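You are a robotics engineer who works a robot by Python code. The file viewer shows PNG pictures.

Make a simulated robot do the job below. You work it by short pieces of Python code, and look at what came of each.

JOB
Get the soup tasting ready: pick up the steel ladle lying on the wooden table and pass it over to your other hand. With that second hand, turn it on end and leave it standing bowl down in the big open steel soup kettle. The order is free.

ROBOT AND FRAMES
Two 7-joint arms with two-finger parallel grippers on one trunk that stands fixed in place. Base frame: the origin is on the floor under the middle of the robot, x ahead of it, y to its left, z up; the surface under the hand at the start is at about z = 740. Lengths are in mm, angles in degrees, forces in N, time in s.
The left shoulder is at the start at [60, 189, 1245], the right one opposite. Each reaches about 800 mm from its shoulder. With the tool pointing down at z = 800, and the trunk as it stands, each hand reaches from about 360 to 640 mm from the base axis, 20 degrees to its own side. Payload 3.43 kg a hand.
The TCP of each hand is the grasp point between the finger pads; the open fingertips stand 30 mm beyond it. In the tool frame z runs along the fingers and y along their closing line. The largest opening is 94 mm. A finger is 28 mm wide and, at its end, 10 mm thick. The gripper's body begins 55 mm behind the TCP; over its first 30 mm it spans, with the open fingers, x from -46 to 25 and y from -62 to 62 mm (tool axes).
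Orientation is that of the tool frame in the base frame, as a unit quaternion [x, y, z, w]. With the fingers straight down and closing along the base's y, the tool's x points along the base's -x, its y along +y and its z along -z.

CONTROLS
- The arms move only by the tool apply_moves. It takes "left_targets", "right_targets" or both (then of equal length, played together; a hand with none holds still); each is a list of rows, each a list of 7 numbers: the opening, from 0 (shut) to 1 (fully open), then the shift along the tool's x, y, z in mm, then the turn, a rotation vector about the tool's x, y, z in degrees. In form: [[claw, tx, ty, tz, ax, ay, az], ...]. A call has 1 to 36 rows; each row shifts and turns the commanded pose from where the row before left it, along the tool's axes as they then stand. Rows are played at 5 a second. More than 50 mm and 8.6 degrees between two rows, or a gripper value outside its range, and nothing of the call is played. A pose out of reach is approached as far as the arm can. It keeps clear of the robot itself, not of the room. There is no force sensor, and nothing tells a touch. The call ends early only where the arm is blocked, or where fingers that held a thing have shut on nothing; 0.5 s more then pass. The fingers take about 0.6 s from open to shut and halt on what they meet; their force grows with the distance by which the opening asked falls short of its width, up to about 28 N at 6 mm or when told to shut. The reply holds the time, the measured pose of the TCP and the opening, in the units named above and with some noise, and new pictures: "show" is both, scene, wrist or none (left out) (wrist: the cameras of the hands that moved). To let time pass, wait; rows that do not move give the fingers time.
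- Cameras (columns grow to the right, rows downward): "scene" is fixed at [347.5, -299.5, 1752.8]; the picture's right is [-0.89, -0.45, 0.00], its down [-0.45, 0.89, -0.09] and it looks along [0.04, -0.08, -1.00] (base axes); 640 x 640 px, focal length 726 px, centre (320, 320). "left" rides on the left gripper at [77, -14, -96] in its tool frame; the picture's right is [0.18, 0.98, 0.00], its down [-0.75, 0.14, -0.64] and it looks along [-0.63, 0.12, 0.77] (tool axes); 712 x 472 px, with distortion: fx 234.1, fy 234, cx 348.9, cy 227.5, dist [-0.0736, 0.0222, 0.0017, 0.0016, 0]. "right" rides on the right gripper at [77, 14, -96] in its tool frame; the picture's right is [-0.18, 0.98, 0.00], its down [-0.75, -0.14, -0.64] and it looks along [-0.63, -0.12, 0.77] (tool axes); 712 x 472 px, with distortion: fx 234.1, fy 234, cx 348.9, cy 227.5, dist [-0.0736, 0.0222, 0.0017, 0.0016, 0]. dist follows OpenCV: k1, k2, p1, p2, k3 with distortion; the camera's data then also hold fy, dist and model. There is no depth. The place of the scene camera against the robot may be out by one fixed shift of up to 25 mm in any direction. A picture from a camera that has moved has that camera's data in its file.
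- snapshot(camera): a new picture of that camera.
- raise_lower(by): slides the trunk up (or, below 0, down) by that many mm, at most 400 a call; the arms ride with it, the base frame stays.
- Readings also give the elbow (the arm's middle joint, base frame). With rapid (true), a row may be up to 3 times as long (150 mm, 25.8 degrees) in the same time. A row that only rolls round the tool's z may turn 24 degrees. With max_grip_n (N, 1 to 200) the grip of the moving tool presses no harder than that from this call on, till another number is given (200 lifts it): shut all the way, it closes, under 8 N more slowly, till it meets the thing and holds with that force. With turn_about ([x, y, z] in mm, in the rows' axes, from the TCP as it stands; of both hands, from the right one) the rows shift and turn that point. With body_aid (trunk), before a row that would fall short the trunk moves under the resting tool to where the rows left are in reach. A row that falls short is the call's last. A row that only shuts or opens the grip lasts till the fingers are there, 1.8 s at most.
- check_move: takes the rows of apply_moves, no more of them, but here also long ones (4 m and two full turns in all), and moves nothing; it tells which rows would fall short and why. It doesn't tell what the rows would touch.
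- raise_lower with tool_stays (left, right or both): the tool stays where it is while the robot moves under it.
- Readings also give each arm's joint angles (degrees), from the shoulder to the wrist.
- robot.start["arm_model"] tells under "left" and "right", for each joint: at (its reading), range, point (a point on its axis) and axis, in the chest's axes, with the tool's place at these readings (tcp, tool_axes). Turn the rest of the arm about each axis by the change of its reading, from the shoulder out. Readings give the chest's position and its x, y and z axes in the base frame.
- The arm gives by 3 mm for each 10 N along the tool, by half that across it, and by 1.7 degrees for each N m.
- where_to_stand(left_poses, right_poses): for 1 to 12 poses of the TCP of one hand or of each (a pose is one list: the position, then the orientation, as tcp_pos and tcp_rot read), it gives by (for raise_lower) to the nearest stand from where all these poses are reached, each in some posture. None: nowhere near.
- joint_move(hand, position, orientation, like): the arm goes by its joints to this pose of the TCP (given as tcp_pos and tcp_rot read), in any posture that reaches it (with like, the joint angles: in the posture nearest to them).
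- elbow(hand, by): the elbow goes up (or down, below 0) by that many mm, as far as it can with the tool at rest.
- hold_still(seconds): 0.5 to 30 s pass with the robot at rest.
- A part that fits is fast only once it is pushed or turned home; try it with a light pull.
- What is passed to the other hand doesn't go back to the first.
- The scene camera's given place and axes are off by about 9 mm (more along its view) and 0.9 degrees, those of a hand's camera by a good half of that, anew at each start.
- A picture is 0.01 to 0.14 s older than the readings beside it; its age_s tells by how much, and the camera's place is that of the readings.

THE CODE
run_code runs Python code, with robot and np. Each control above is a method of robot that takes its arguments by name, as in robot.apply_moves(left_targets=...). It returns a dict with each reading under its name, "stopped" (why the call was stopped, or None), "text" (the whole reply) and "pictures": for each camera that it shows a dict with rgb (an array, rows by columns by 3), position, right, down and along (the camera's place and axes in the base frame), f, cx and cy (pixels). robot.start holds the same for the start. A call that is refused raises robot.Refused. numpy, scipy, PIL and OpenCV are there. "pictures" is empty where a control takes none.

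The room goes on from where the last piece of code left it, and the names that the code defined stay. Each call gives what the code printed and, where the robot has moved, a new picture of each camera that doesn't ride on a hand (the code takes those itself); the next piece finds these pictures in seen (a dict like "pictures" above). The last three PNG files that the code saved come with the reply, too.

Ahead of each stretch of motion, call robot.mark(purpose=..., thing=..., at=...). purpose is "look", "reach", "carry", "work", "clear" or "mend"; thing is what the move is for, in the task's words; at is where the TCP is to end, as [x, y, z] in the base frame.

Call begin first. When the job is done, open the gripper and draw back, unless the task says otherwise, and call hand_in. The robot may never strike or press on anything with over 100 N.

Request:
begin()

```text
The code runs in /workdir/runs/start0.
time_s: 0.0
left_tcp_pos: [409.4, -57.8, 1112.9]
left_tcp_rot: [0.0, 1.0, 0.0, -0.001]
left_gripper_width: 94.1
left_joint angles: [-35.0, 32.7, 4.6, 97.4, 0.0, 45.3, 35.0]
left_elbow: [232.5, 69.5, 1484.6]
right_tcp_pos: [251.8, -329.5, 1055.6]
right_tcp_rot: [0.0, 1.0, 0.001, -0.001]
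right_gripper_width: 94.0
right_joint angles: [36.1, -8.2, 48.3, 118.8, 0.0, 21.1, -36.1]
right_elbow: [146.2, -251.1, 1502.6]
trunk travel left (down, up): [-817.0, 173.0]
chest position: [2.3, -0.5, 1245.6]
chest axes: [[1.0, 0.0, -0.001], [0.0, 1.0, 0.0011], [0.001, -0.0011, 1.0]]
at 0 s; pictures: scene
```

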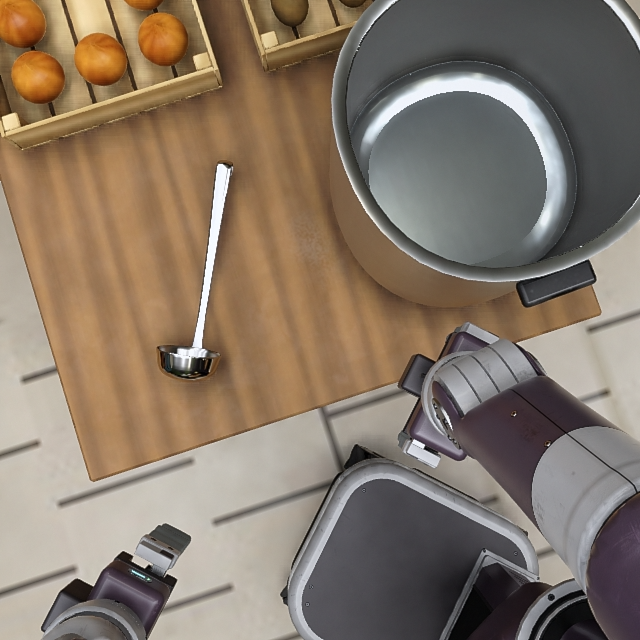

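```python
from PIL import Image
import json
s=robot.start
for k,v in s.items():
    if k not in('pictures',): print(k, v)
for c in ['scene','left','right']:
    r=robot.snapshot(camera=c)
    p=r['pictures'][c]
    print(c,{k:v for k,v in p.items() if k!='rgb'})
    globals()['p0_'+c]=p
    im=Image.fromarray(p['rgb']); im=im.resize((im.width*2,im.height*2),Image.LANCZOS); im.save(c+'0.png')
```

```text
stopped None
text time_s: 0.0
left_tcp_pos: [409.4, -57.8, 1112.9]
left_tcp_rot: [0.0, 1.0, 0.0, -0.001]
left_gripper_width: 94.1
left_joint angles: [-35.0, 32.7, 4.6, 97.4, 0.0, 45.3, 35.0]
left_elbow: [232.5, 69.5, 1484.6]
right_tcp_pos: [251.8, -329.5, 1055.6]
right_tcp_rot: [0.0, 1.0, 0.001, -0.001]
right_gripper_width: 94.0
right_joint angles: [36.1, -8.2, 48.3, 118.8, 0.0, 21.1, -36.1]
right_elbow: [146.2, -251.1, 1502.6]
trunk travel left (down, up): [-817.0, 173.0]
chest position: [2.3, -0.5, 1245.6]
chest axes: [[1.0, 0.0, -0.001], [0.0, 1.0, 0.0011], [0.001, -0.0011, 1.0]]
time_s 0.0
left_tcp_pos [409.4, -57.8, 1112.9]
left_tcp_rot [0.0, 1.0, 0.0, -0.001]
left_gripper_width 94.1
left_joint angles [-35.0, 32.7, 4.6, 97.4, 0.0, 45.3, 35.0]
left_elbow [232.5, 69.5, 1484.6]
right_tcp_pos [251.8, -329.5, 1055.6]
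right_tcp_rot [0.0, 1.0, 0.001, -0.001]
right_gripper_width 94.0
right_joint angles [36.1, -8.2, 48.3, 118.8, 0.0, 21.1, -36.1]
right_elbow [146.2, -251.1, 1502.6]
trunk travel left (down, up) [-817.0, 173.0]
chest position [2.3, -0.5, 1245.6]
chest axes [[1.0, 0.0, -0.001], [0.0, 1.0, 0.0011], [0.001, -0.0011, 1.0]]
arm_model {'left': {'at': [-35.05, 32.72, 4.59, 97.37, 0.0, 45.31, 35.05], 'range': [[-129.0, 129.0], [-18.0, 155.0], [-26.0, 95.0], [2.0, 147.0], [-164.0, 164.0], [-115.0, 55.0], [-172.0, 172.0]], 'point': [[58.8, 190.1, -99.7], [58.7, 190.2, 0.3], [128.9, 141.0, 133.9], [230.1, 70.0, 239.4], [300.5, 20.7, 203.3], [407.7, -54.6, 74.1], [407.7, -54.6, 4.1]], 'axis': [[-0.001, 0.0011, 1.0], [0.5743, 0.8187, -0.0003], [0.5743, 0.8187, -0.0003], [0.5743, 0.8187, -0.0003], [-0.5827, 0.409, 0.7023], [0.5743, 0.8187, -0.0003], [-0.001, 0.001, 1.0]], 'slides': [False, False, False, False, False, False, False], 'tcp': [407.9, -54.8, -130.9], 'tool_axes': [[-1.0, 0.0, -0.001], [0.0, 1.0, -0.001], [0.001, -0.001, -1.0]]}, 'right': {'at': [36.08, -8.25, 48.35, 118.75, 0.0, 21.14, -36.08], 'range': [[-129.0, 129.0], [-18.0, 155.0], [-26.0, 95.0], [2.0, 147.0], [-164.0, 164.0], [-115.0, 55.0], [-172.0, 172.0]], 'point': [[58.8, -187.6, -99.3], [58.7, -187.5, 0.7], [40.2, -173.9, 157.8], [144.2, -249.6, 257.0], [195.6, -287.1, 188.9], [249.4, -326.4, 17.5], [249.5, -326.5, -52.5]], 'axis': [[0.001, -0.0011, -1.0], [0.5889, 0.8082, -0.0003], [0.5889, 0.8082, -0.0003], [0.5889, 0.8082, -0.0003], [0.2925, -0.2135, -0.9321], [0.5889, 0.8082, -0.0003], [0.0011, -0.0011, -1.0]], 'slides': [False, False, False, False, False, False, False], 'tcp': [249.6, -326.6, -187.5], 'tool_axes': [[-1.0, 0.0, -0.0011], [0.0, 1.0, -0.0011], [0.0011, -0.0011, -1.0]]}}
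scene {'position': array([ 347.5, -299.5, 1752.8]), 'right': array([-0.8927, -0.4506,  0.    ]), 'down': array([-0.449 ,  0.8895, -0.0853]), 'along': array([ 0.0384, -0.0761, -0.9964]), 'f': 726.2, 'cx': 320.0, 'cy': 320.0, 'age_s': 0.045}
left {'position': array([ 332.7,  -71.9, 1210.2]), 'right': array([-1.821e-01,  9.833e-01,  4.000e-04]), 'down': array([0.7548, 0.1395, 0.641 ]), 'along': array([ 0.6303,  0.1169, -0.7675]), 'f': 234.1, 'cx': 348.9, 'cy': 227.5, 'fy': 234.0, 'dist': array([-0.0736,  0.0222,  0.0017,  0.0016,  0.    ]), 'model': 'radial', 'age_s': 0.021}
right {'position': array([ 174.8, -314.3, 1152.3]), 'right': array([1.851e-01, 9.827e-01, 7.000e-04]), 'down': array([ 0.7549, -0.1426,  0.6401]), 'along': array([ 0.6291, -0.118 , -0.7683]), 'f': 234.1, 'cx': 348.9, 'cy': 227.5, 'fy': 234.0, 'dist': array([-0.0736,  0.0222,  0.0017,  0.0016,  0.    ]), 'model': 'radial', 'age_s': 0.03}
at 0 s; pictures: scene0.png, left0.png, right0.png
```

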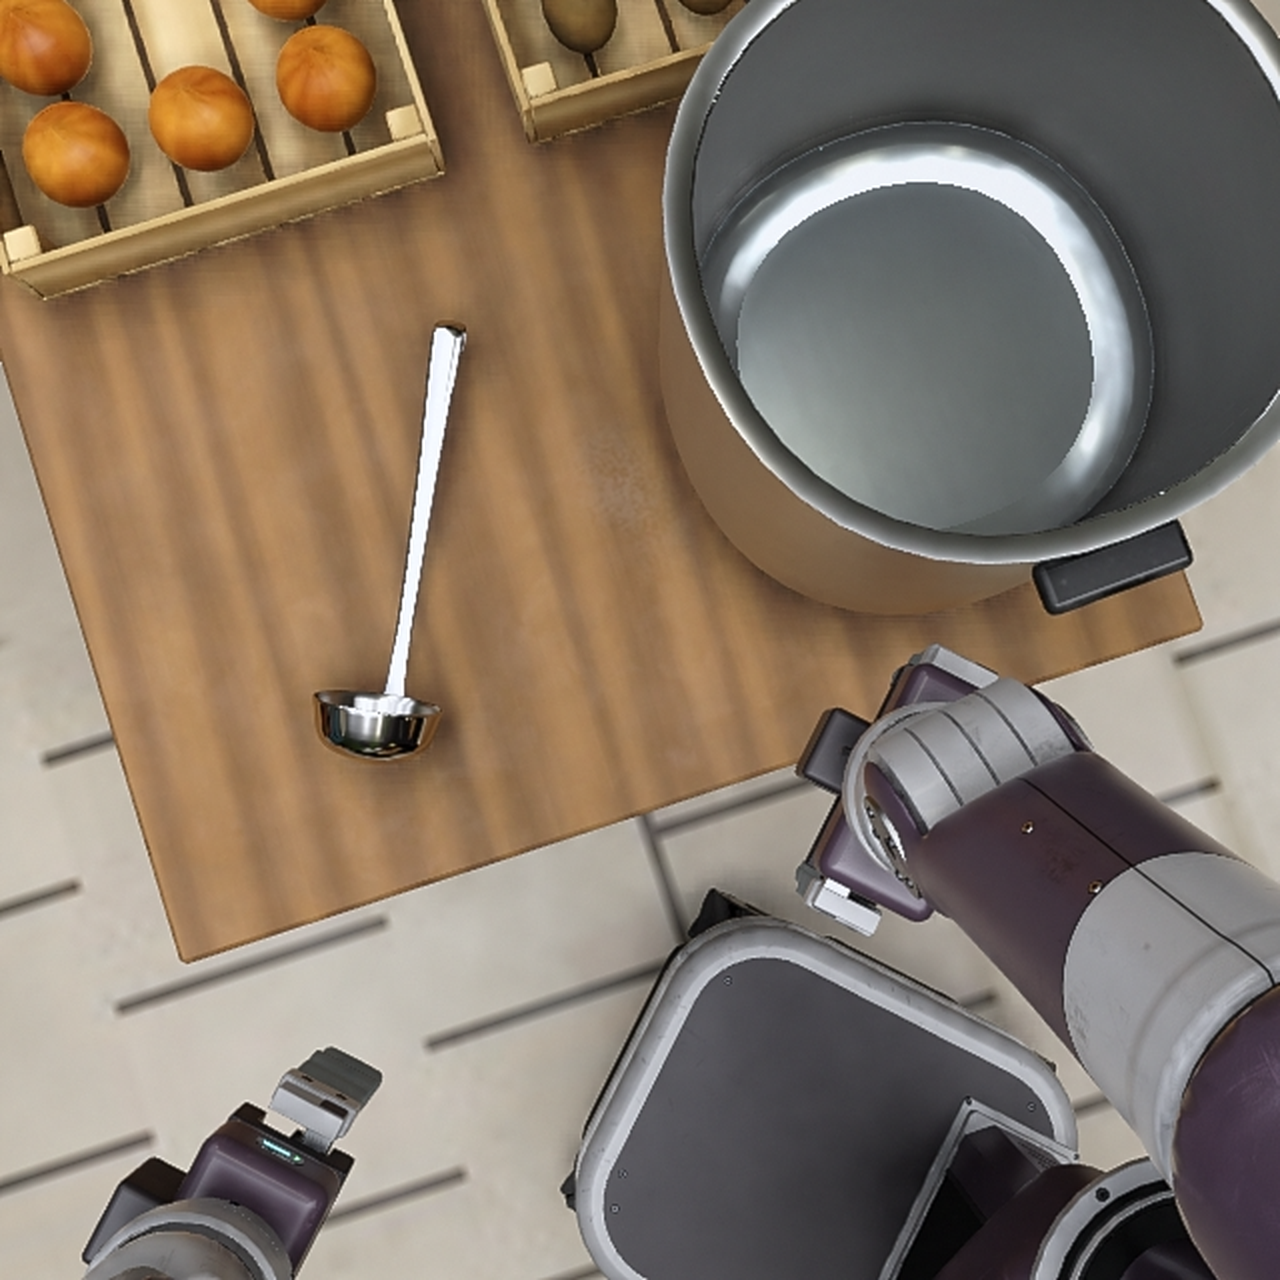

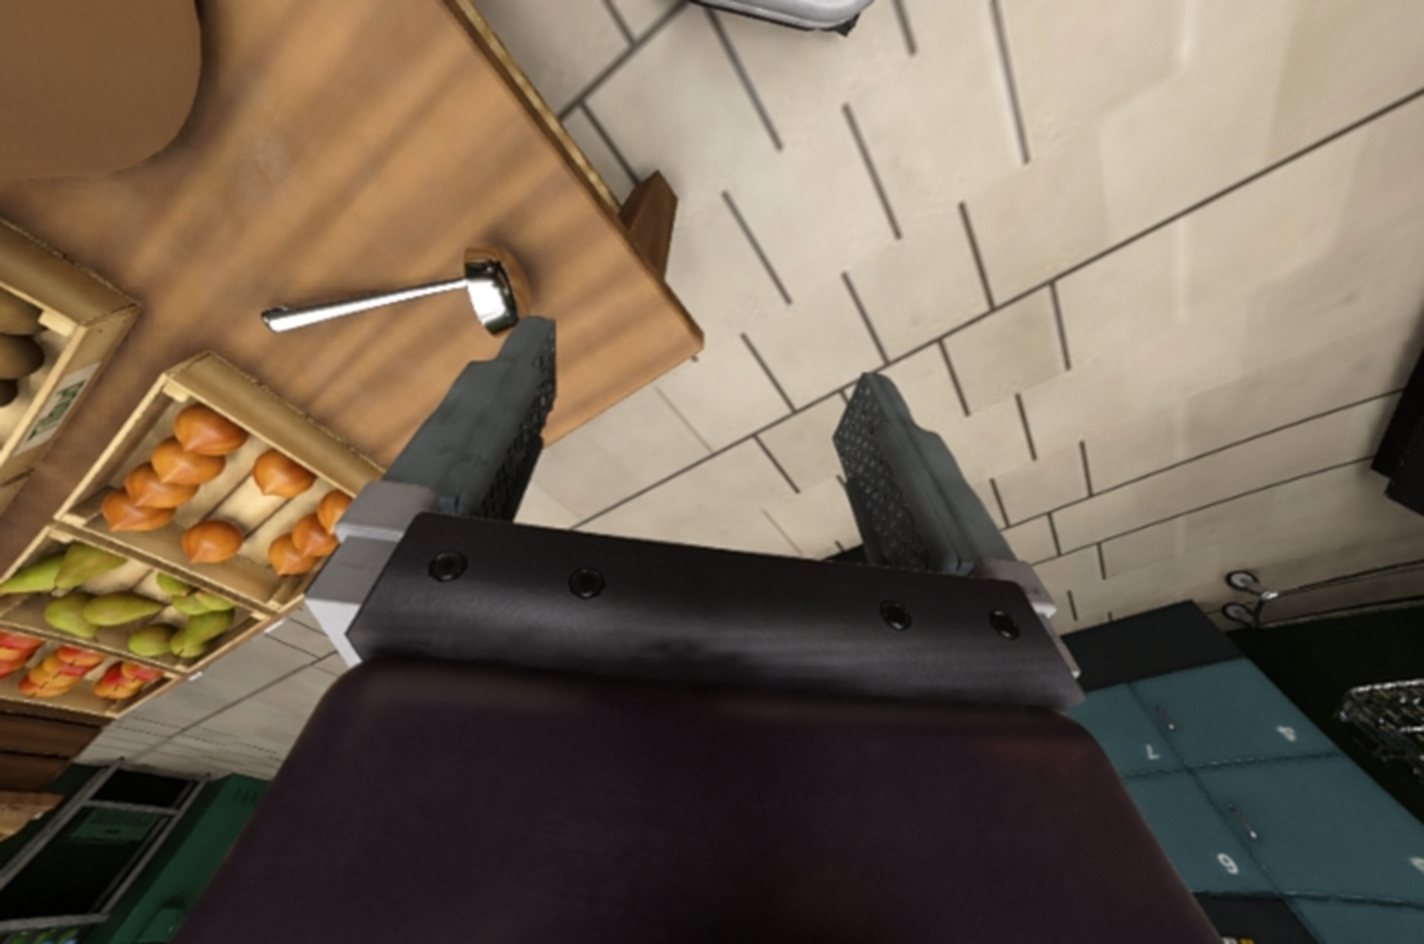

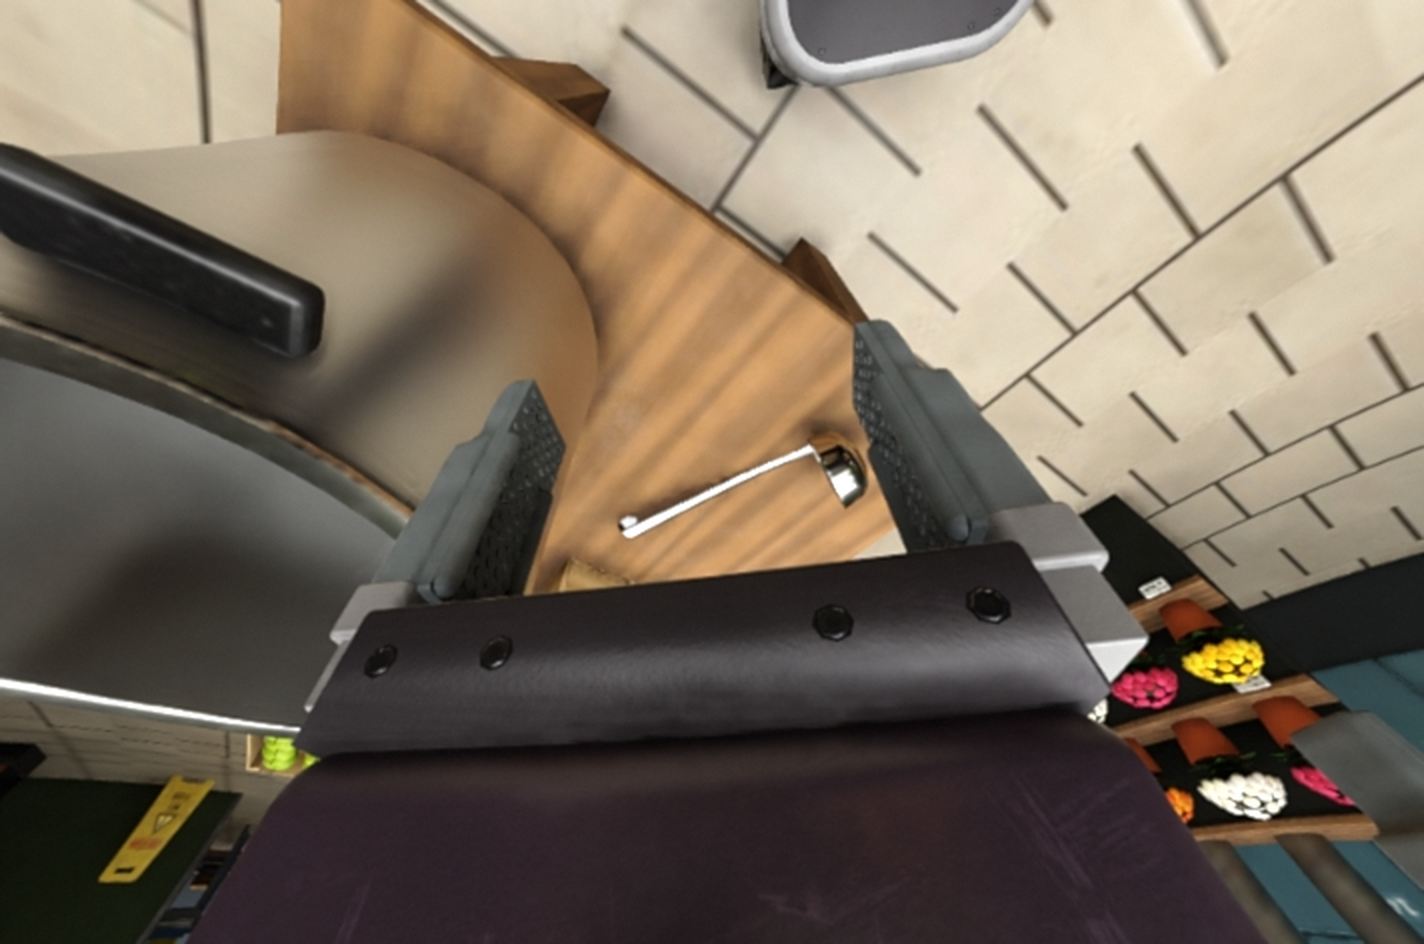

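```python
import cv2
from scipy.spatial.transform import Rotation as Rot
from scipy.optimize import least_squares
def camR(p): return np.stack([p['right'],p['down'],p['along']],1)
def K(p): return np.array([[p['f'],0,p['cx']],[0,p.get('fy',p['f']),p['cy']],[0,0,1.]])
def D(p): return np.array(p.get('dist',np.zeros(5)),float)
def ray(p,u,v):
    n=cv2.undistortPointsIter(np.array([[[u,v]]],float),K(p),D(p),None,None,(3,100,1e-9))[0,0]
    d=camR(p)@np.array([n[0],n[1],1]); return np.array(p['position'],float),d/np.linalg.norm(d)
def onz(p,u,v,z):
    o,d=ray(p,u,v); return o+d*(z-o[2])/d[2]
def proj(p,X):
    X=np.atleast_2d(np.array(X,float)); c=(X-p['position'])@camR(p)
    return cv2.projectPoints(c,np.zeros(3),np.zeros(3),K(p),D(p))[0][:,0]
def tri(obs):
    A=np.zeros((3,3));b=np.zeros(3)
    for p,u,v in obs:
        o,d=ray(p,u,v);M=np.eye(3)-np.outer(d,d);A+=M;b+=M@o
    X=np.linalg.solve(A,b)
    return X,[np.round(proj(p,X)[0]-[u,v],1) for p,u,v in obs]
def crop(p,x0,y0,x1,y1,s,name,grid=10,pts=None):
    from PIL import ImageDraw
    im=Image.fromarray(p['rgb'][y0:y1,x0:x1]).resize(((x1-x0)*s,(y1-y0)*s),Image.BICUBIC)
    d=ImageDraw.Draw(im)
    for x in range((x0//grid+1)*grid,x1,grid):
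        X=(x-x0+.5)*s; d.line([X,0,X,8],fill=(0,255,255)); d.text((X+2,8),str(x),fill=(0,255,255))
    for y in range((y0//grid+1)*grid,y1,grid):
        Y=(y-y0+.5)*s; d.line([0,Y,8,Y],fill=(0,255,255)); d.text((10,Y-4),str(y),fill=(0,255,255))
    if pts is not None:
        for u,v in pts:
            X=(u-x0+.5)*s;Y=(v-y0+.5)*s; d.ellipse([X-1.5,Y-1.5,X+1.5,Y+1.5],fill=(255,0,0))
    im.save(name)
crop(p0_scene,140,150,260,390,6,'a.png')
crop(p0_left,120,110,290,180,8,'b.png')
crop(p0_right,295,200,445,285,9,'c.png')
```

```text
at 0 s; pictures: a.png, b.png, c.png
```

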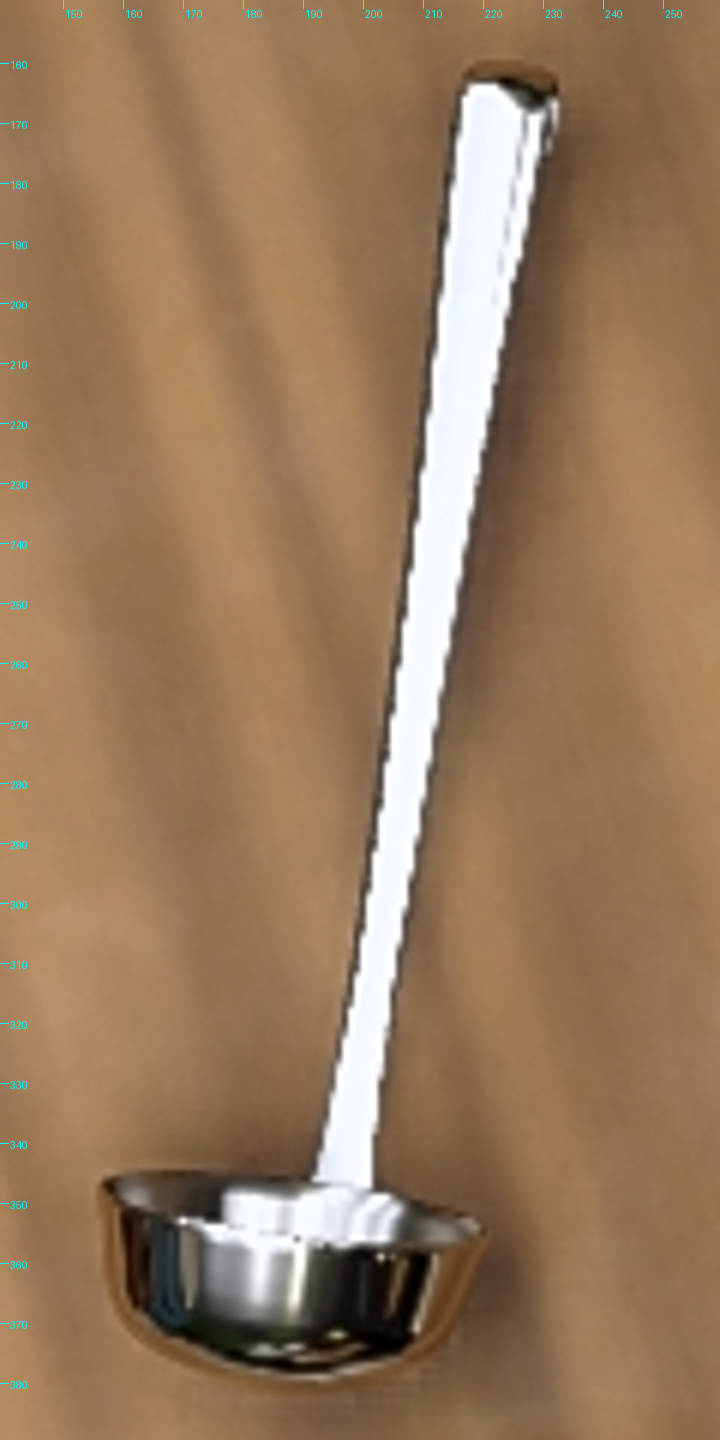

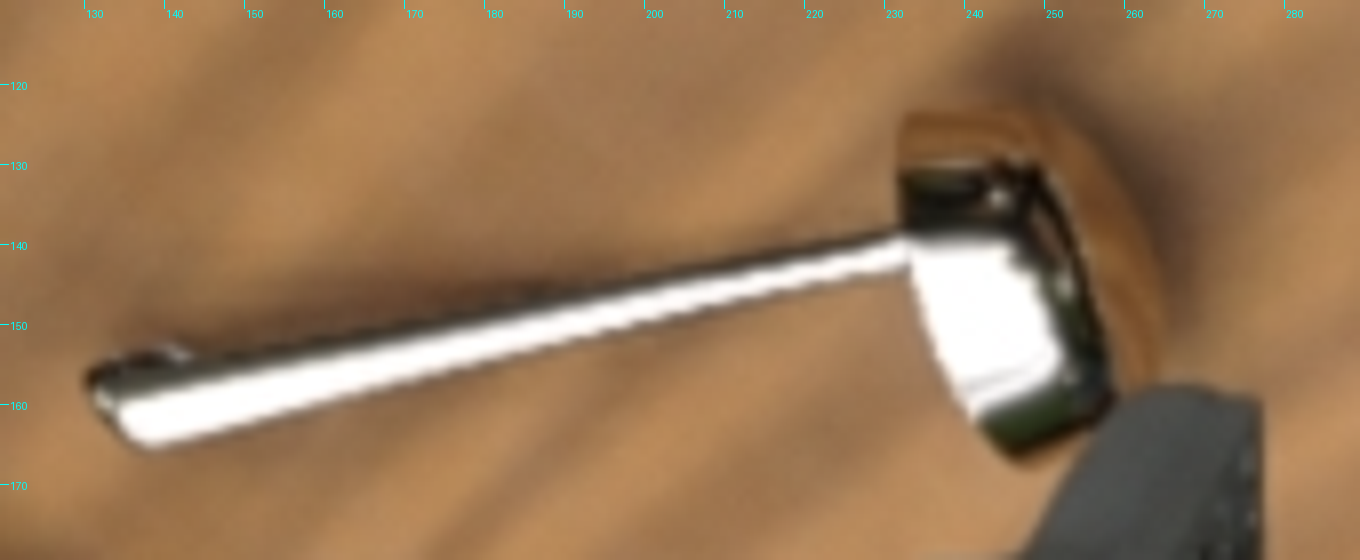

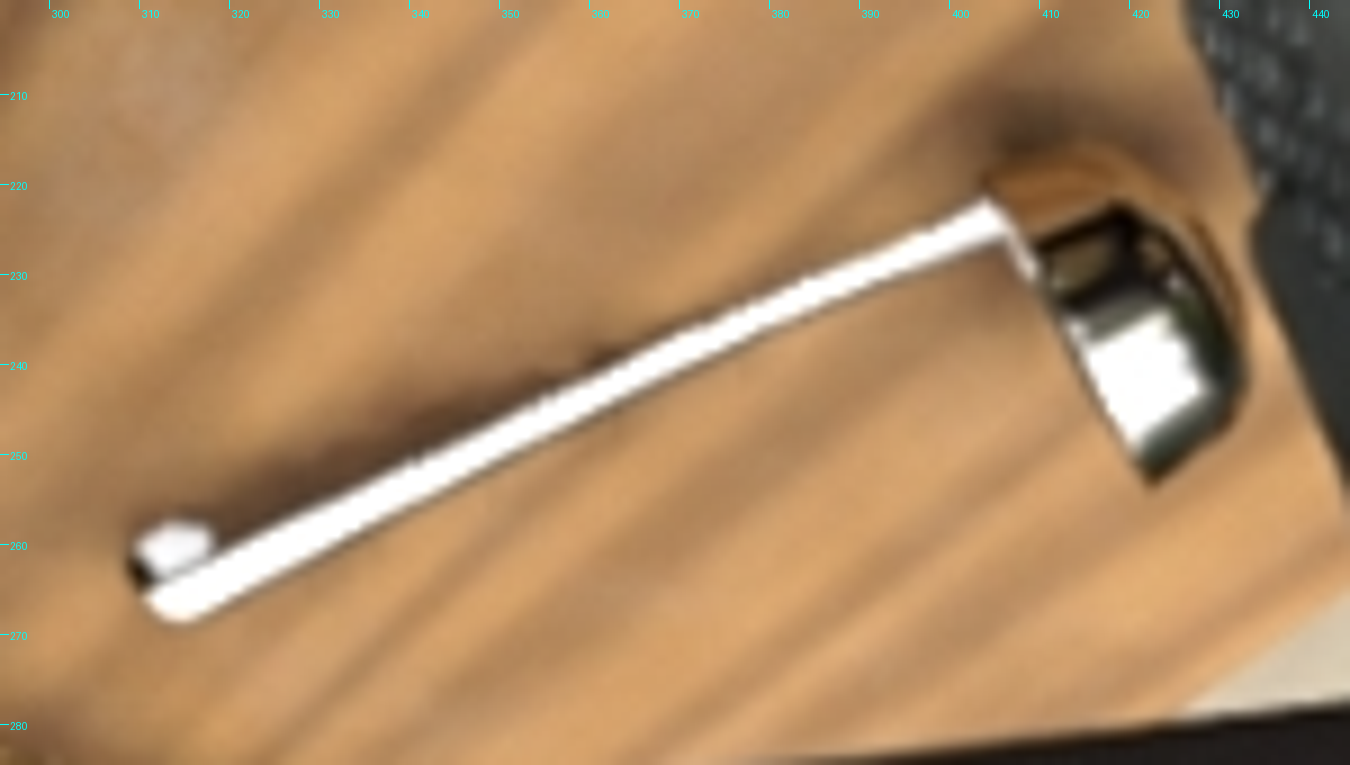

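```python
np.set_printoptions(precision=1,suppress=True)
S,L,R=p0_scene,p0_left,p0_right
print('end top',tri([(S,222,164),(L,135.5,162.5),(R,312,267)]))
print('end top LR',tri([(L,135.5,162.5),(R,312,267)]))
print('root',tri([(S,197,346),(R,405.5,223.5)]))
print('table corner',tri([(S,93.5,481),(L,351.5,168)]))
print('crate corner bottom?',onz(S,221,87,740),onz(L,104,176,740))
for z in (740,): 
    print(onz(S,93.5,481,z),onz(L,351.5,168,z),onz(S,600,314,z),onz(S,0,178,z))
    print(onz(R,140,0,z),onz(R,139,65,z),onz(R,205,0,z),onz(R,425,160,z),onz(L,225,0,z))
crop(S,320,0,640,330,4,'a.png',20)
crop(R,0,50,320,380,4,'b.png',20)
crop(L,0,0,360,240,4,'c.png',20)
```

```text
end top (array([ 615.5, -502.2,  746.5]), [array([-6.4,  4.3]), array([-2.8, -0.2]), array([-2.5, -1.4])])
end top LR (array([ 613.3, -493.1,  752.2]), [array([-0.8,  0.7]), array([ 0.3, -0.7])])
root (array([ 520.7, -258.8,  746.4]), [array([-1.8,  6. ]), array([-3.8,  1.1])])
table corner (array([577.9, -21.6, 682.2]), [array([-1.4,  0.9]), array([-0.7, -0.7])])
crate corner bottom? [ 665.4 -613.1  740. ] [ 667.4 -591.1  740. ]
[564.2 -38.5 740. ] [552.4 -25.4 740. ] [  40.2 -561.1  740. ] [ 884.6 -352.7  740. ]
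[  78.4 -575.5  740. ] [ 137.6 -631.   740. ] [  94.1 -491.8  740. ] [ 377.2 -207.6  740. ] [ 315.4 -264.3  740. ]
at 0 s; pictures: a.png, b.png, c.png
```

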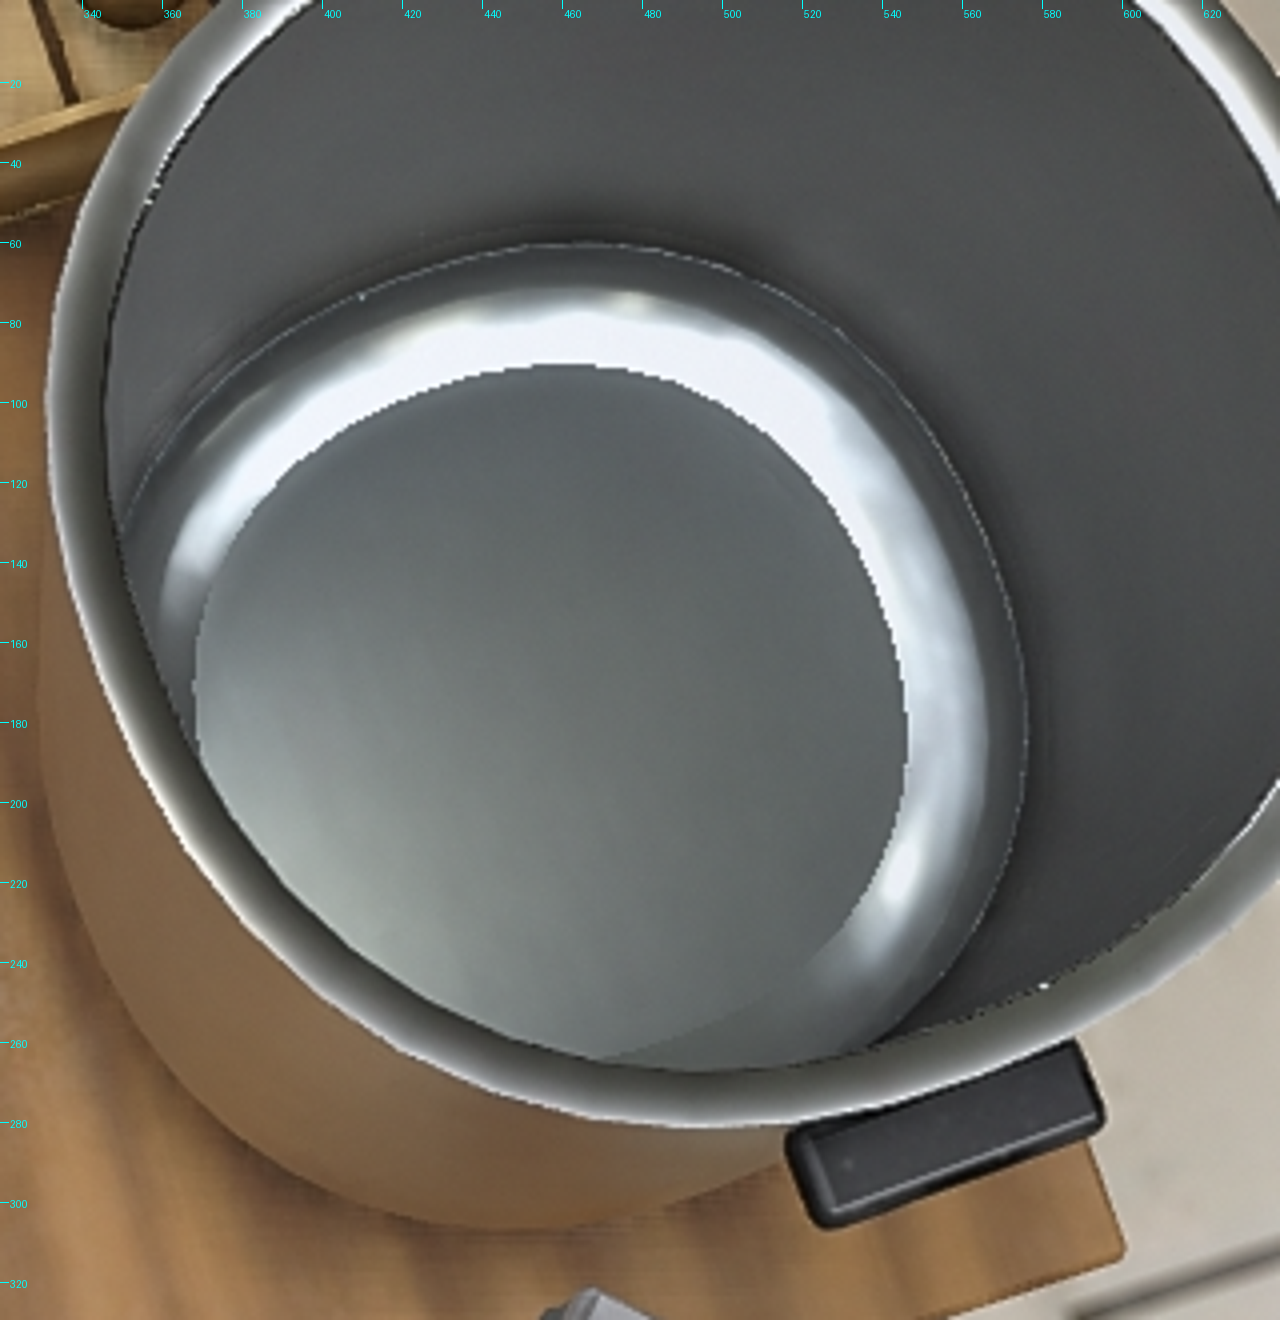

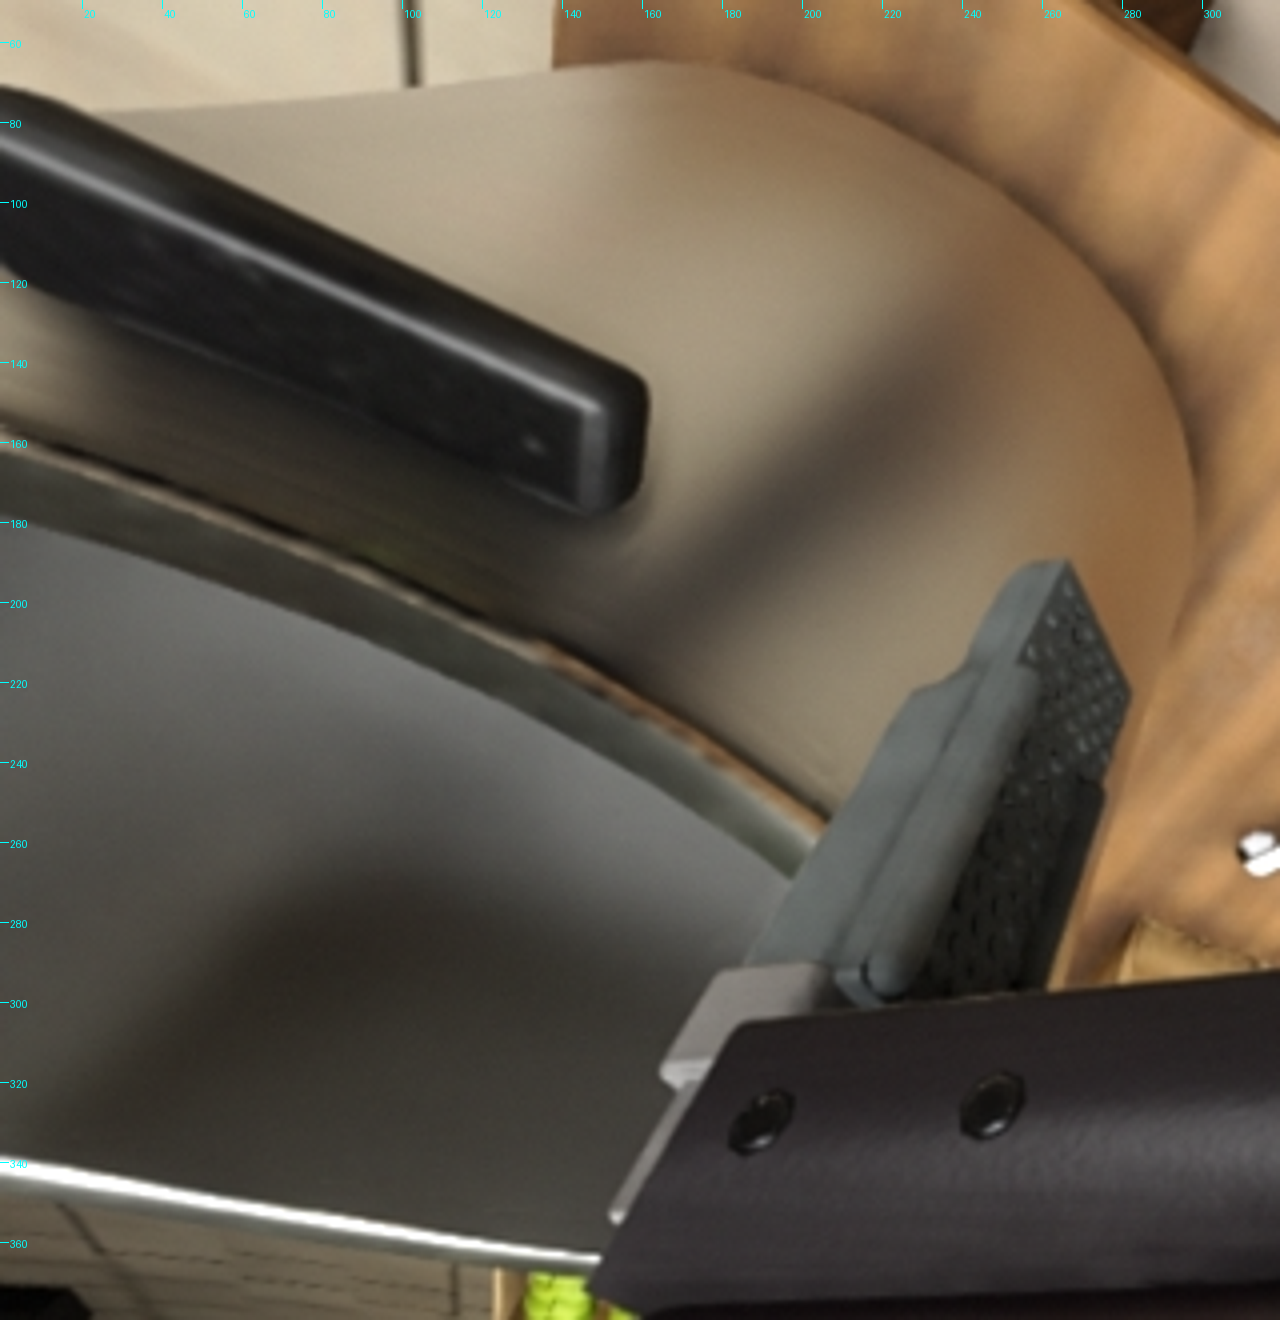

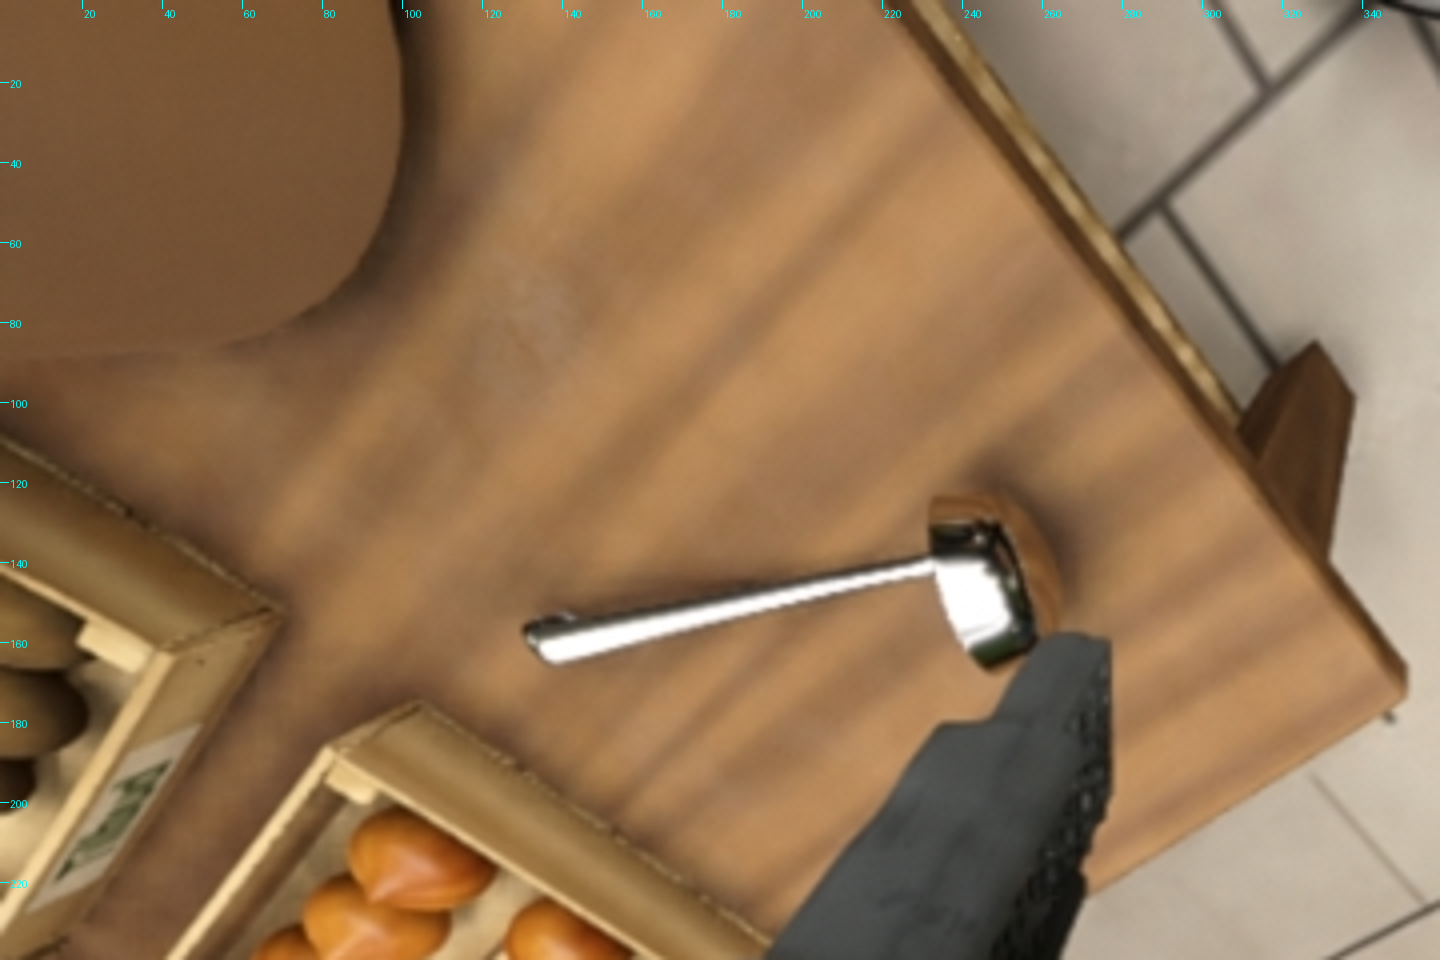

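```python
crop(S,0,400,340,640,4,'a.png',20)
crop(R,300,0,560,200,5,'b.png',20)
crop(S,160,0,340,120,7,'c.png',10)
def c2(x,y,x0,y0,s): return (x/s+x0-.5,y/s+y0-.5)
rimS_out=[c2(x,y,320,0,4) for x,y in [(222,0),(140,95),(80,210),(46,400),(62,560),(110,710),(200,870),(300,970),(400,1048),(560,1113),(700,1128),(860,1113),(1070,1035),(1200,950),(1279,880)]]
rimS_in=[c2(x,y,320,0,4) for x,y in [(318,0),(200,105),(135,230),(105,400),(122,560),(200,760),(290,890),(420,995),(600,1060),(700,1071),(870,1048),(1045,985),(1200,878),(1279,778),(1279,205),(1210,90),(1130,0)]]
floorS=[c2(x,y,320,0,4) for x,y in [(195,690),(215,575),(280,480),(400,405),(560,365),(700,392),(800,465),(870,575),(907,740),(890,850),(830,940),(720,1018),(620,1055)]]
filS=[c2(x,y,320,0,4) for x,y in [(125,530),(220,395),(362,297),(580,243),(740,272),(840,332),(950,465),(1010,610),(1027,730),(1005,860),(945,975),(880,1040)]]
baseS=[c2(x,y,320,0,4) for x,y in [(38,700),(60,850),(130,1010),(250,1150),(400,1218),(520,1230),(640,1213)]]
rimR_in=[c2(x,y,0,50,4) for x,y in [(0,520),(200,578),(400,650),(600,755),(790,878)]]
rimR_out=[c2(x,y,0,50,4) for x,y in [(0,440),(200,503),(400,585),(600,695),(810,838)]]
rimR_far=[c2(x,y,0,50,4) for x,y in [(0,1168),(200,1203),(400,1235),(590,1262)]]
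baseR=[c2(x,y,0,50,4) for x,y in [(720,66),(850,108),(1000,182),(1110,285),(1180,410),(1197,520)]]
baseL=[c2(x,y,0,0,4) for x,y in [(390,0),(403,110),(390,200),(350,275),(280,325)]]
def circ(P):
    P=np.array(P)[:,:2];A=np.c_[2*P,np.ones(len(P))];s=np.linalg.lstsq(A,(P**2).sum(1),rcond=None)[0];r=np.sqrt(s[2]+s[0]**2+s[1]**2);return s[:2],round(r,1),np.linalg.norm(P-s[:2],axis=1)-r
print('floor',circ([onz(S,*q,745) for q in floorS]))
print('fil',circ([onz(S,*q,775) for q in filS]))
print('baseS',circ([onz(S,*q,745) for q in baseS]))
print('baseRL',circ([onz(R,*q,745) for q in baseR]+[onz(L,*q,745) for q in baseL]))
for z in (980,1000,1020,1040,1060):
    print(z,'out',circ([onz(S,*q,z) for q in rimS_out])[:2],'in',circ([onz(S,*q,z) for q in rimS_in])[:2],'R',circ([onz(R,*q,z) for q in rimR_in+rimR_far]))
print(circ([onz(S,*q,1020) for q in rimS_in]))
print(tri([(S,531.3,290.3),(R,132.5,160.3)]))
```

```text
floor (array([ 304.3, -645.8]), np.float64(126.3), array([ 0.1,  2.2,  0.6, -3.5, -0.3,  2. ,  0.4, -2.2, -0.2,  2.6,  0.9,
       -1.9, -0.8]))
fil (array([ 304. , -642.2]), np.float64(159.9), array([ 1.6, -1.5, -3.1,  1.1,  3.4,  1.9, -2.4, -2.8, -0.6,  0.8,  1.4,
       -0. ]))
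baseS (array([ 306.8, -627.2]), np.float64(169.7), array([ 2.6, -2.5, -2.9,  2.1,  1.9,  0.1, -1.4]))
baseRL (array([ 314.1, -606.9]), np.float64(164.1), array([ 2.7, -3.4, -1.4,  0.7,  2.3,  2.3,  0.6, -1.4, -2.7, -1.9,  2. ]))
980 out (array([ 303.1, -653.5]), np.float64(188.0)) in (array([ 303.1, -651.7]), np.float64(171.2)) R (array([ 390.8, -753.5]), np.float64(227.5), array([-2.6, -2.2,  0.3,  0.4,  4.1,  5.2,  0.2, -5.8,  0.2]))
1000 out (array([ 304.2, -644.4]), np.float64(183.1)) in (array([ 304.2, -642.6]), np.float64(166.8)) R (array([ 365.7, -702.5]), np.float64(201.1), array([-2.3, -2. ,  0.3,  0.4,  3.6,  4.6,  0.2, -5.1,  0.2]))
1020 out (array([ 305.4, -635.2]), np.float64(178.3)) in (array([ 305.4, -633.5]), np.float64(162.4)) R (array([ 340.6, -651.6]), np.float64(174.7), array([-2. , -1.7,  0.2,  0.3,  3.1,  4. ,  0.2, -4.4,  0.2]))
1040 out (array([ 306.5, -626. ]), np.float64(173.4)) in (array([ 306.5, -624.4]), np.float64(157.9)) R (array([ 315.6, -600.6]), np.float64(148.3), array([-1.7, -1.5,  0.2,  0.3,  2.7,  3.4,  0.2, -3.8,  0.1]))
1060 out (array([ 307.7, -616.9]), np.float64(168.5)) in (array([ 307.7, -615.3]), np.float64(153.5)) R (array([ 290.5, -549.6]), np.float64(121.9), array([-1.4, -1.2,  0.2,  0.2,  2.2,  2.8,  0.1, -3.1,  0.1]))
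(array([ 305.4, -633.5]), np.float64(162.4), array([-1.4,  2.7,  2.1, -0.5, -2.6, -2.6,  0.3,  2.1,  1.3,  0.5, -2.3,
       -1.6,  1.4,  2.3, -2.2, -0.8,  1.1]))
(array([ 201.7, -479.1, 1004.7]), [array([-7.8,  0.4]), array([-13.7,  -6.7])])
at 0 s; pictures: a.png, b.png, c.png
```

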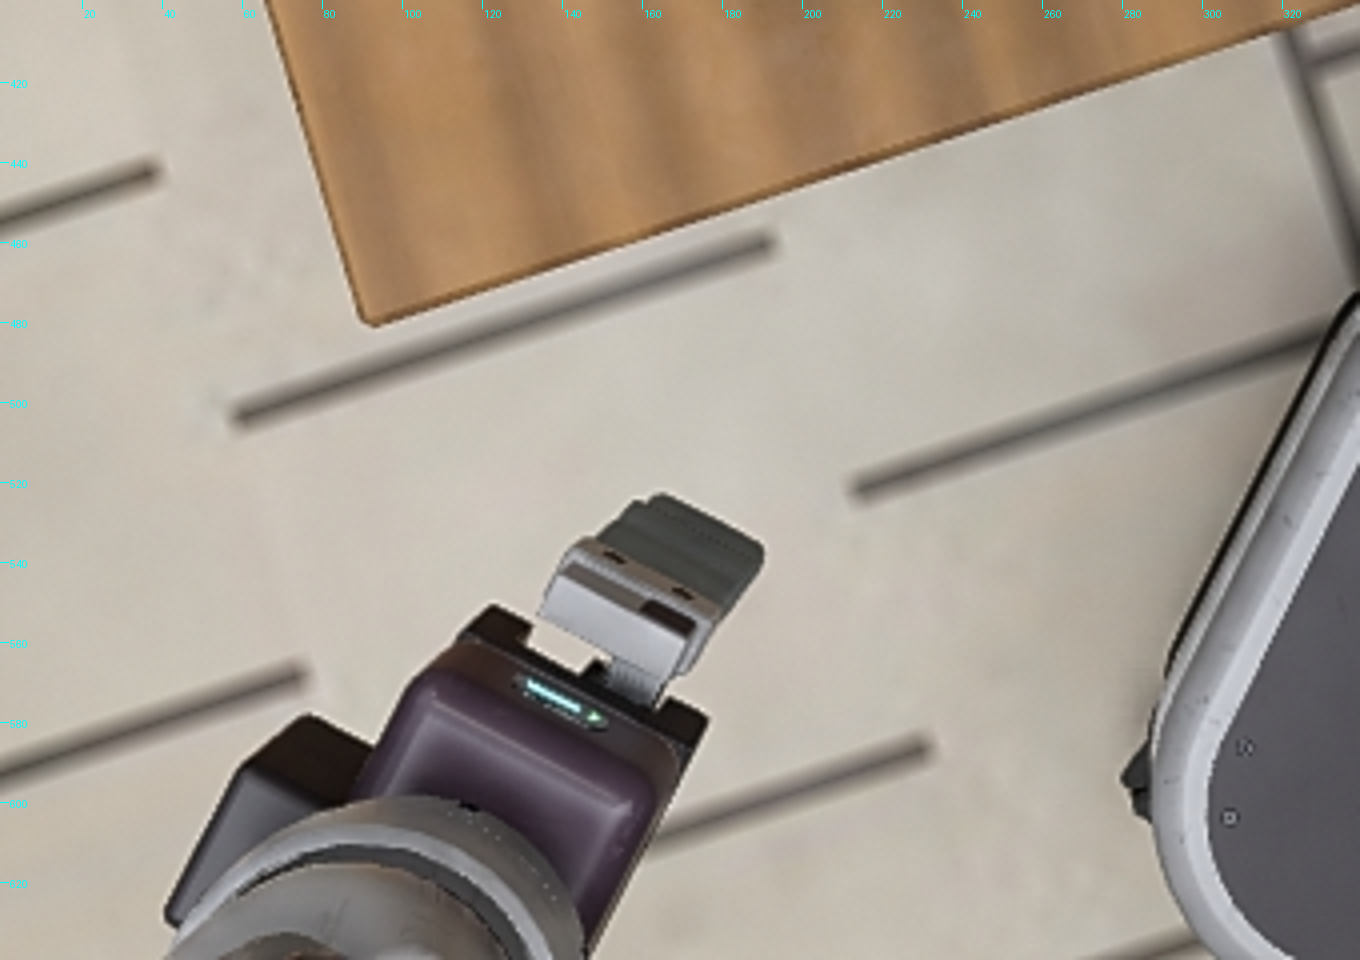

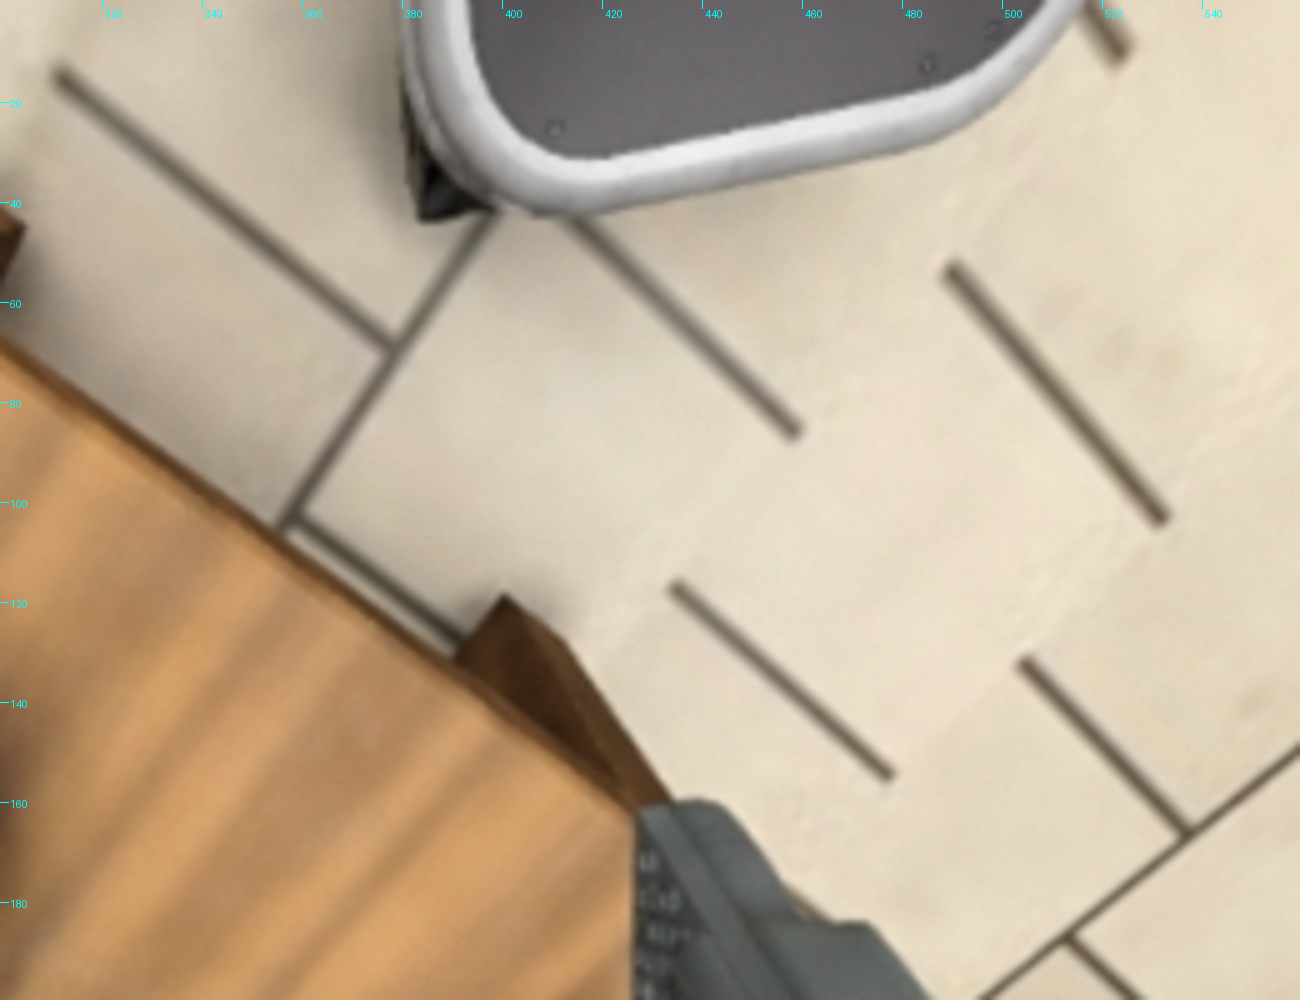

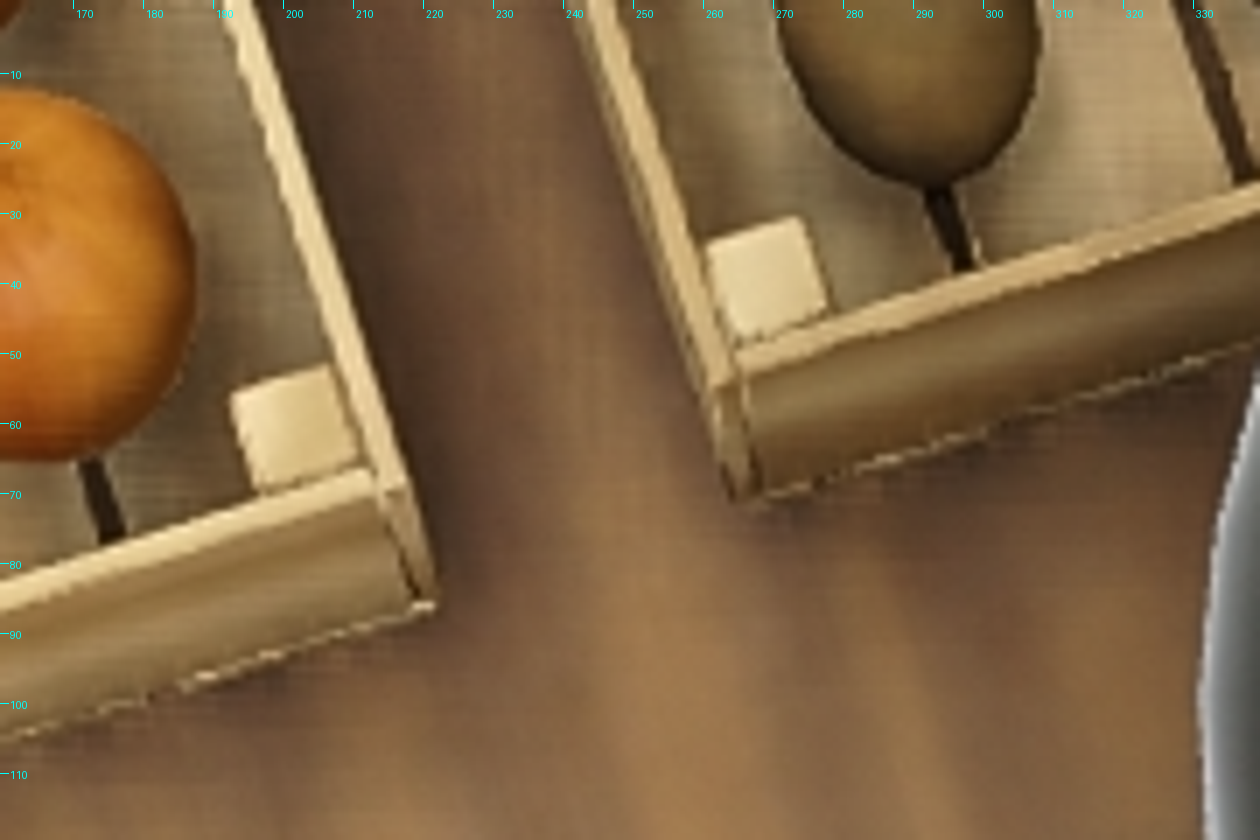

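```python
crop(L,270,0,530,200,5,'b.png',20)
for q in [c2(57,75,300,0,5,),c2(392,350,300,0,5),c2(293,517,300,0,5),c2(798,433,300,0,5),c2(672,585,300,0,5),c2(892,777,300,0,5),c2(948,266,300,0,5),c2(1165,521,300,0,5),c2(1022,660,300,0,5)]:
    X=onz(R,*q,0);print(np.round(q,1),X,proj(S,X),proj(L,X))
```

```text
[310.9  14.5] [  66.1 -439.7    0. ] [[450.7 382.9]] [[253.6 -86.8]]
[377.9  69.5] [ 292.9 -213.     0. ] [[324.1 424.9]] [[316.2  21.4]]
[358.1 102.9] [ 407.1 -315.7    0. ] [[300.9 365. ]] [[289.2  49.9]]
[459.1  86.1] [415.2 130.3   0. ] [[212.5 532.1]] [[390.4  73.3]]
[433.9 116.5] [527.1  23.8   0. ] [[191.5 469.7]] [[361.5  95.3]]
[477.9 154.9] [758.6 258.1   0. ] [[ 58.9 514.6]] [[395.1 151.1]]
[489.1  52.7] [309.7 241.4   0. ] [[230.5 596. ]] [[422.6  51.4]]
[532.5 103.7] [543.1 475.8   0. ] [[ 95.5 641.9]] [[450.1 118.4]]
[503.9 131.5] [654.4 369.7   0. ] [[ 75.2 578.2]] [[421.9 136.1]]
at 0 s; pictures: b.png
```

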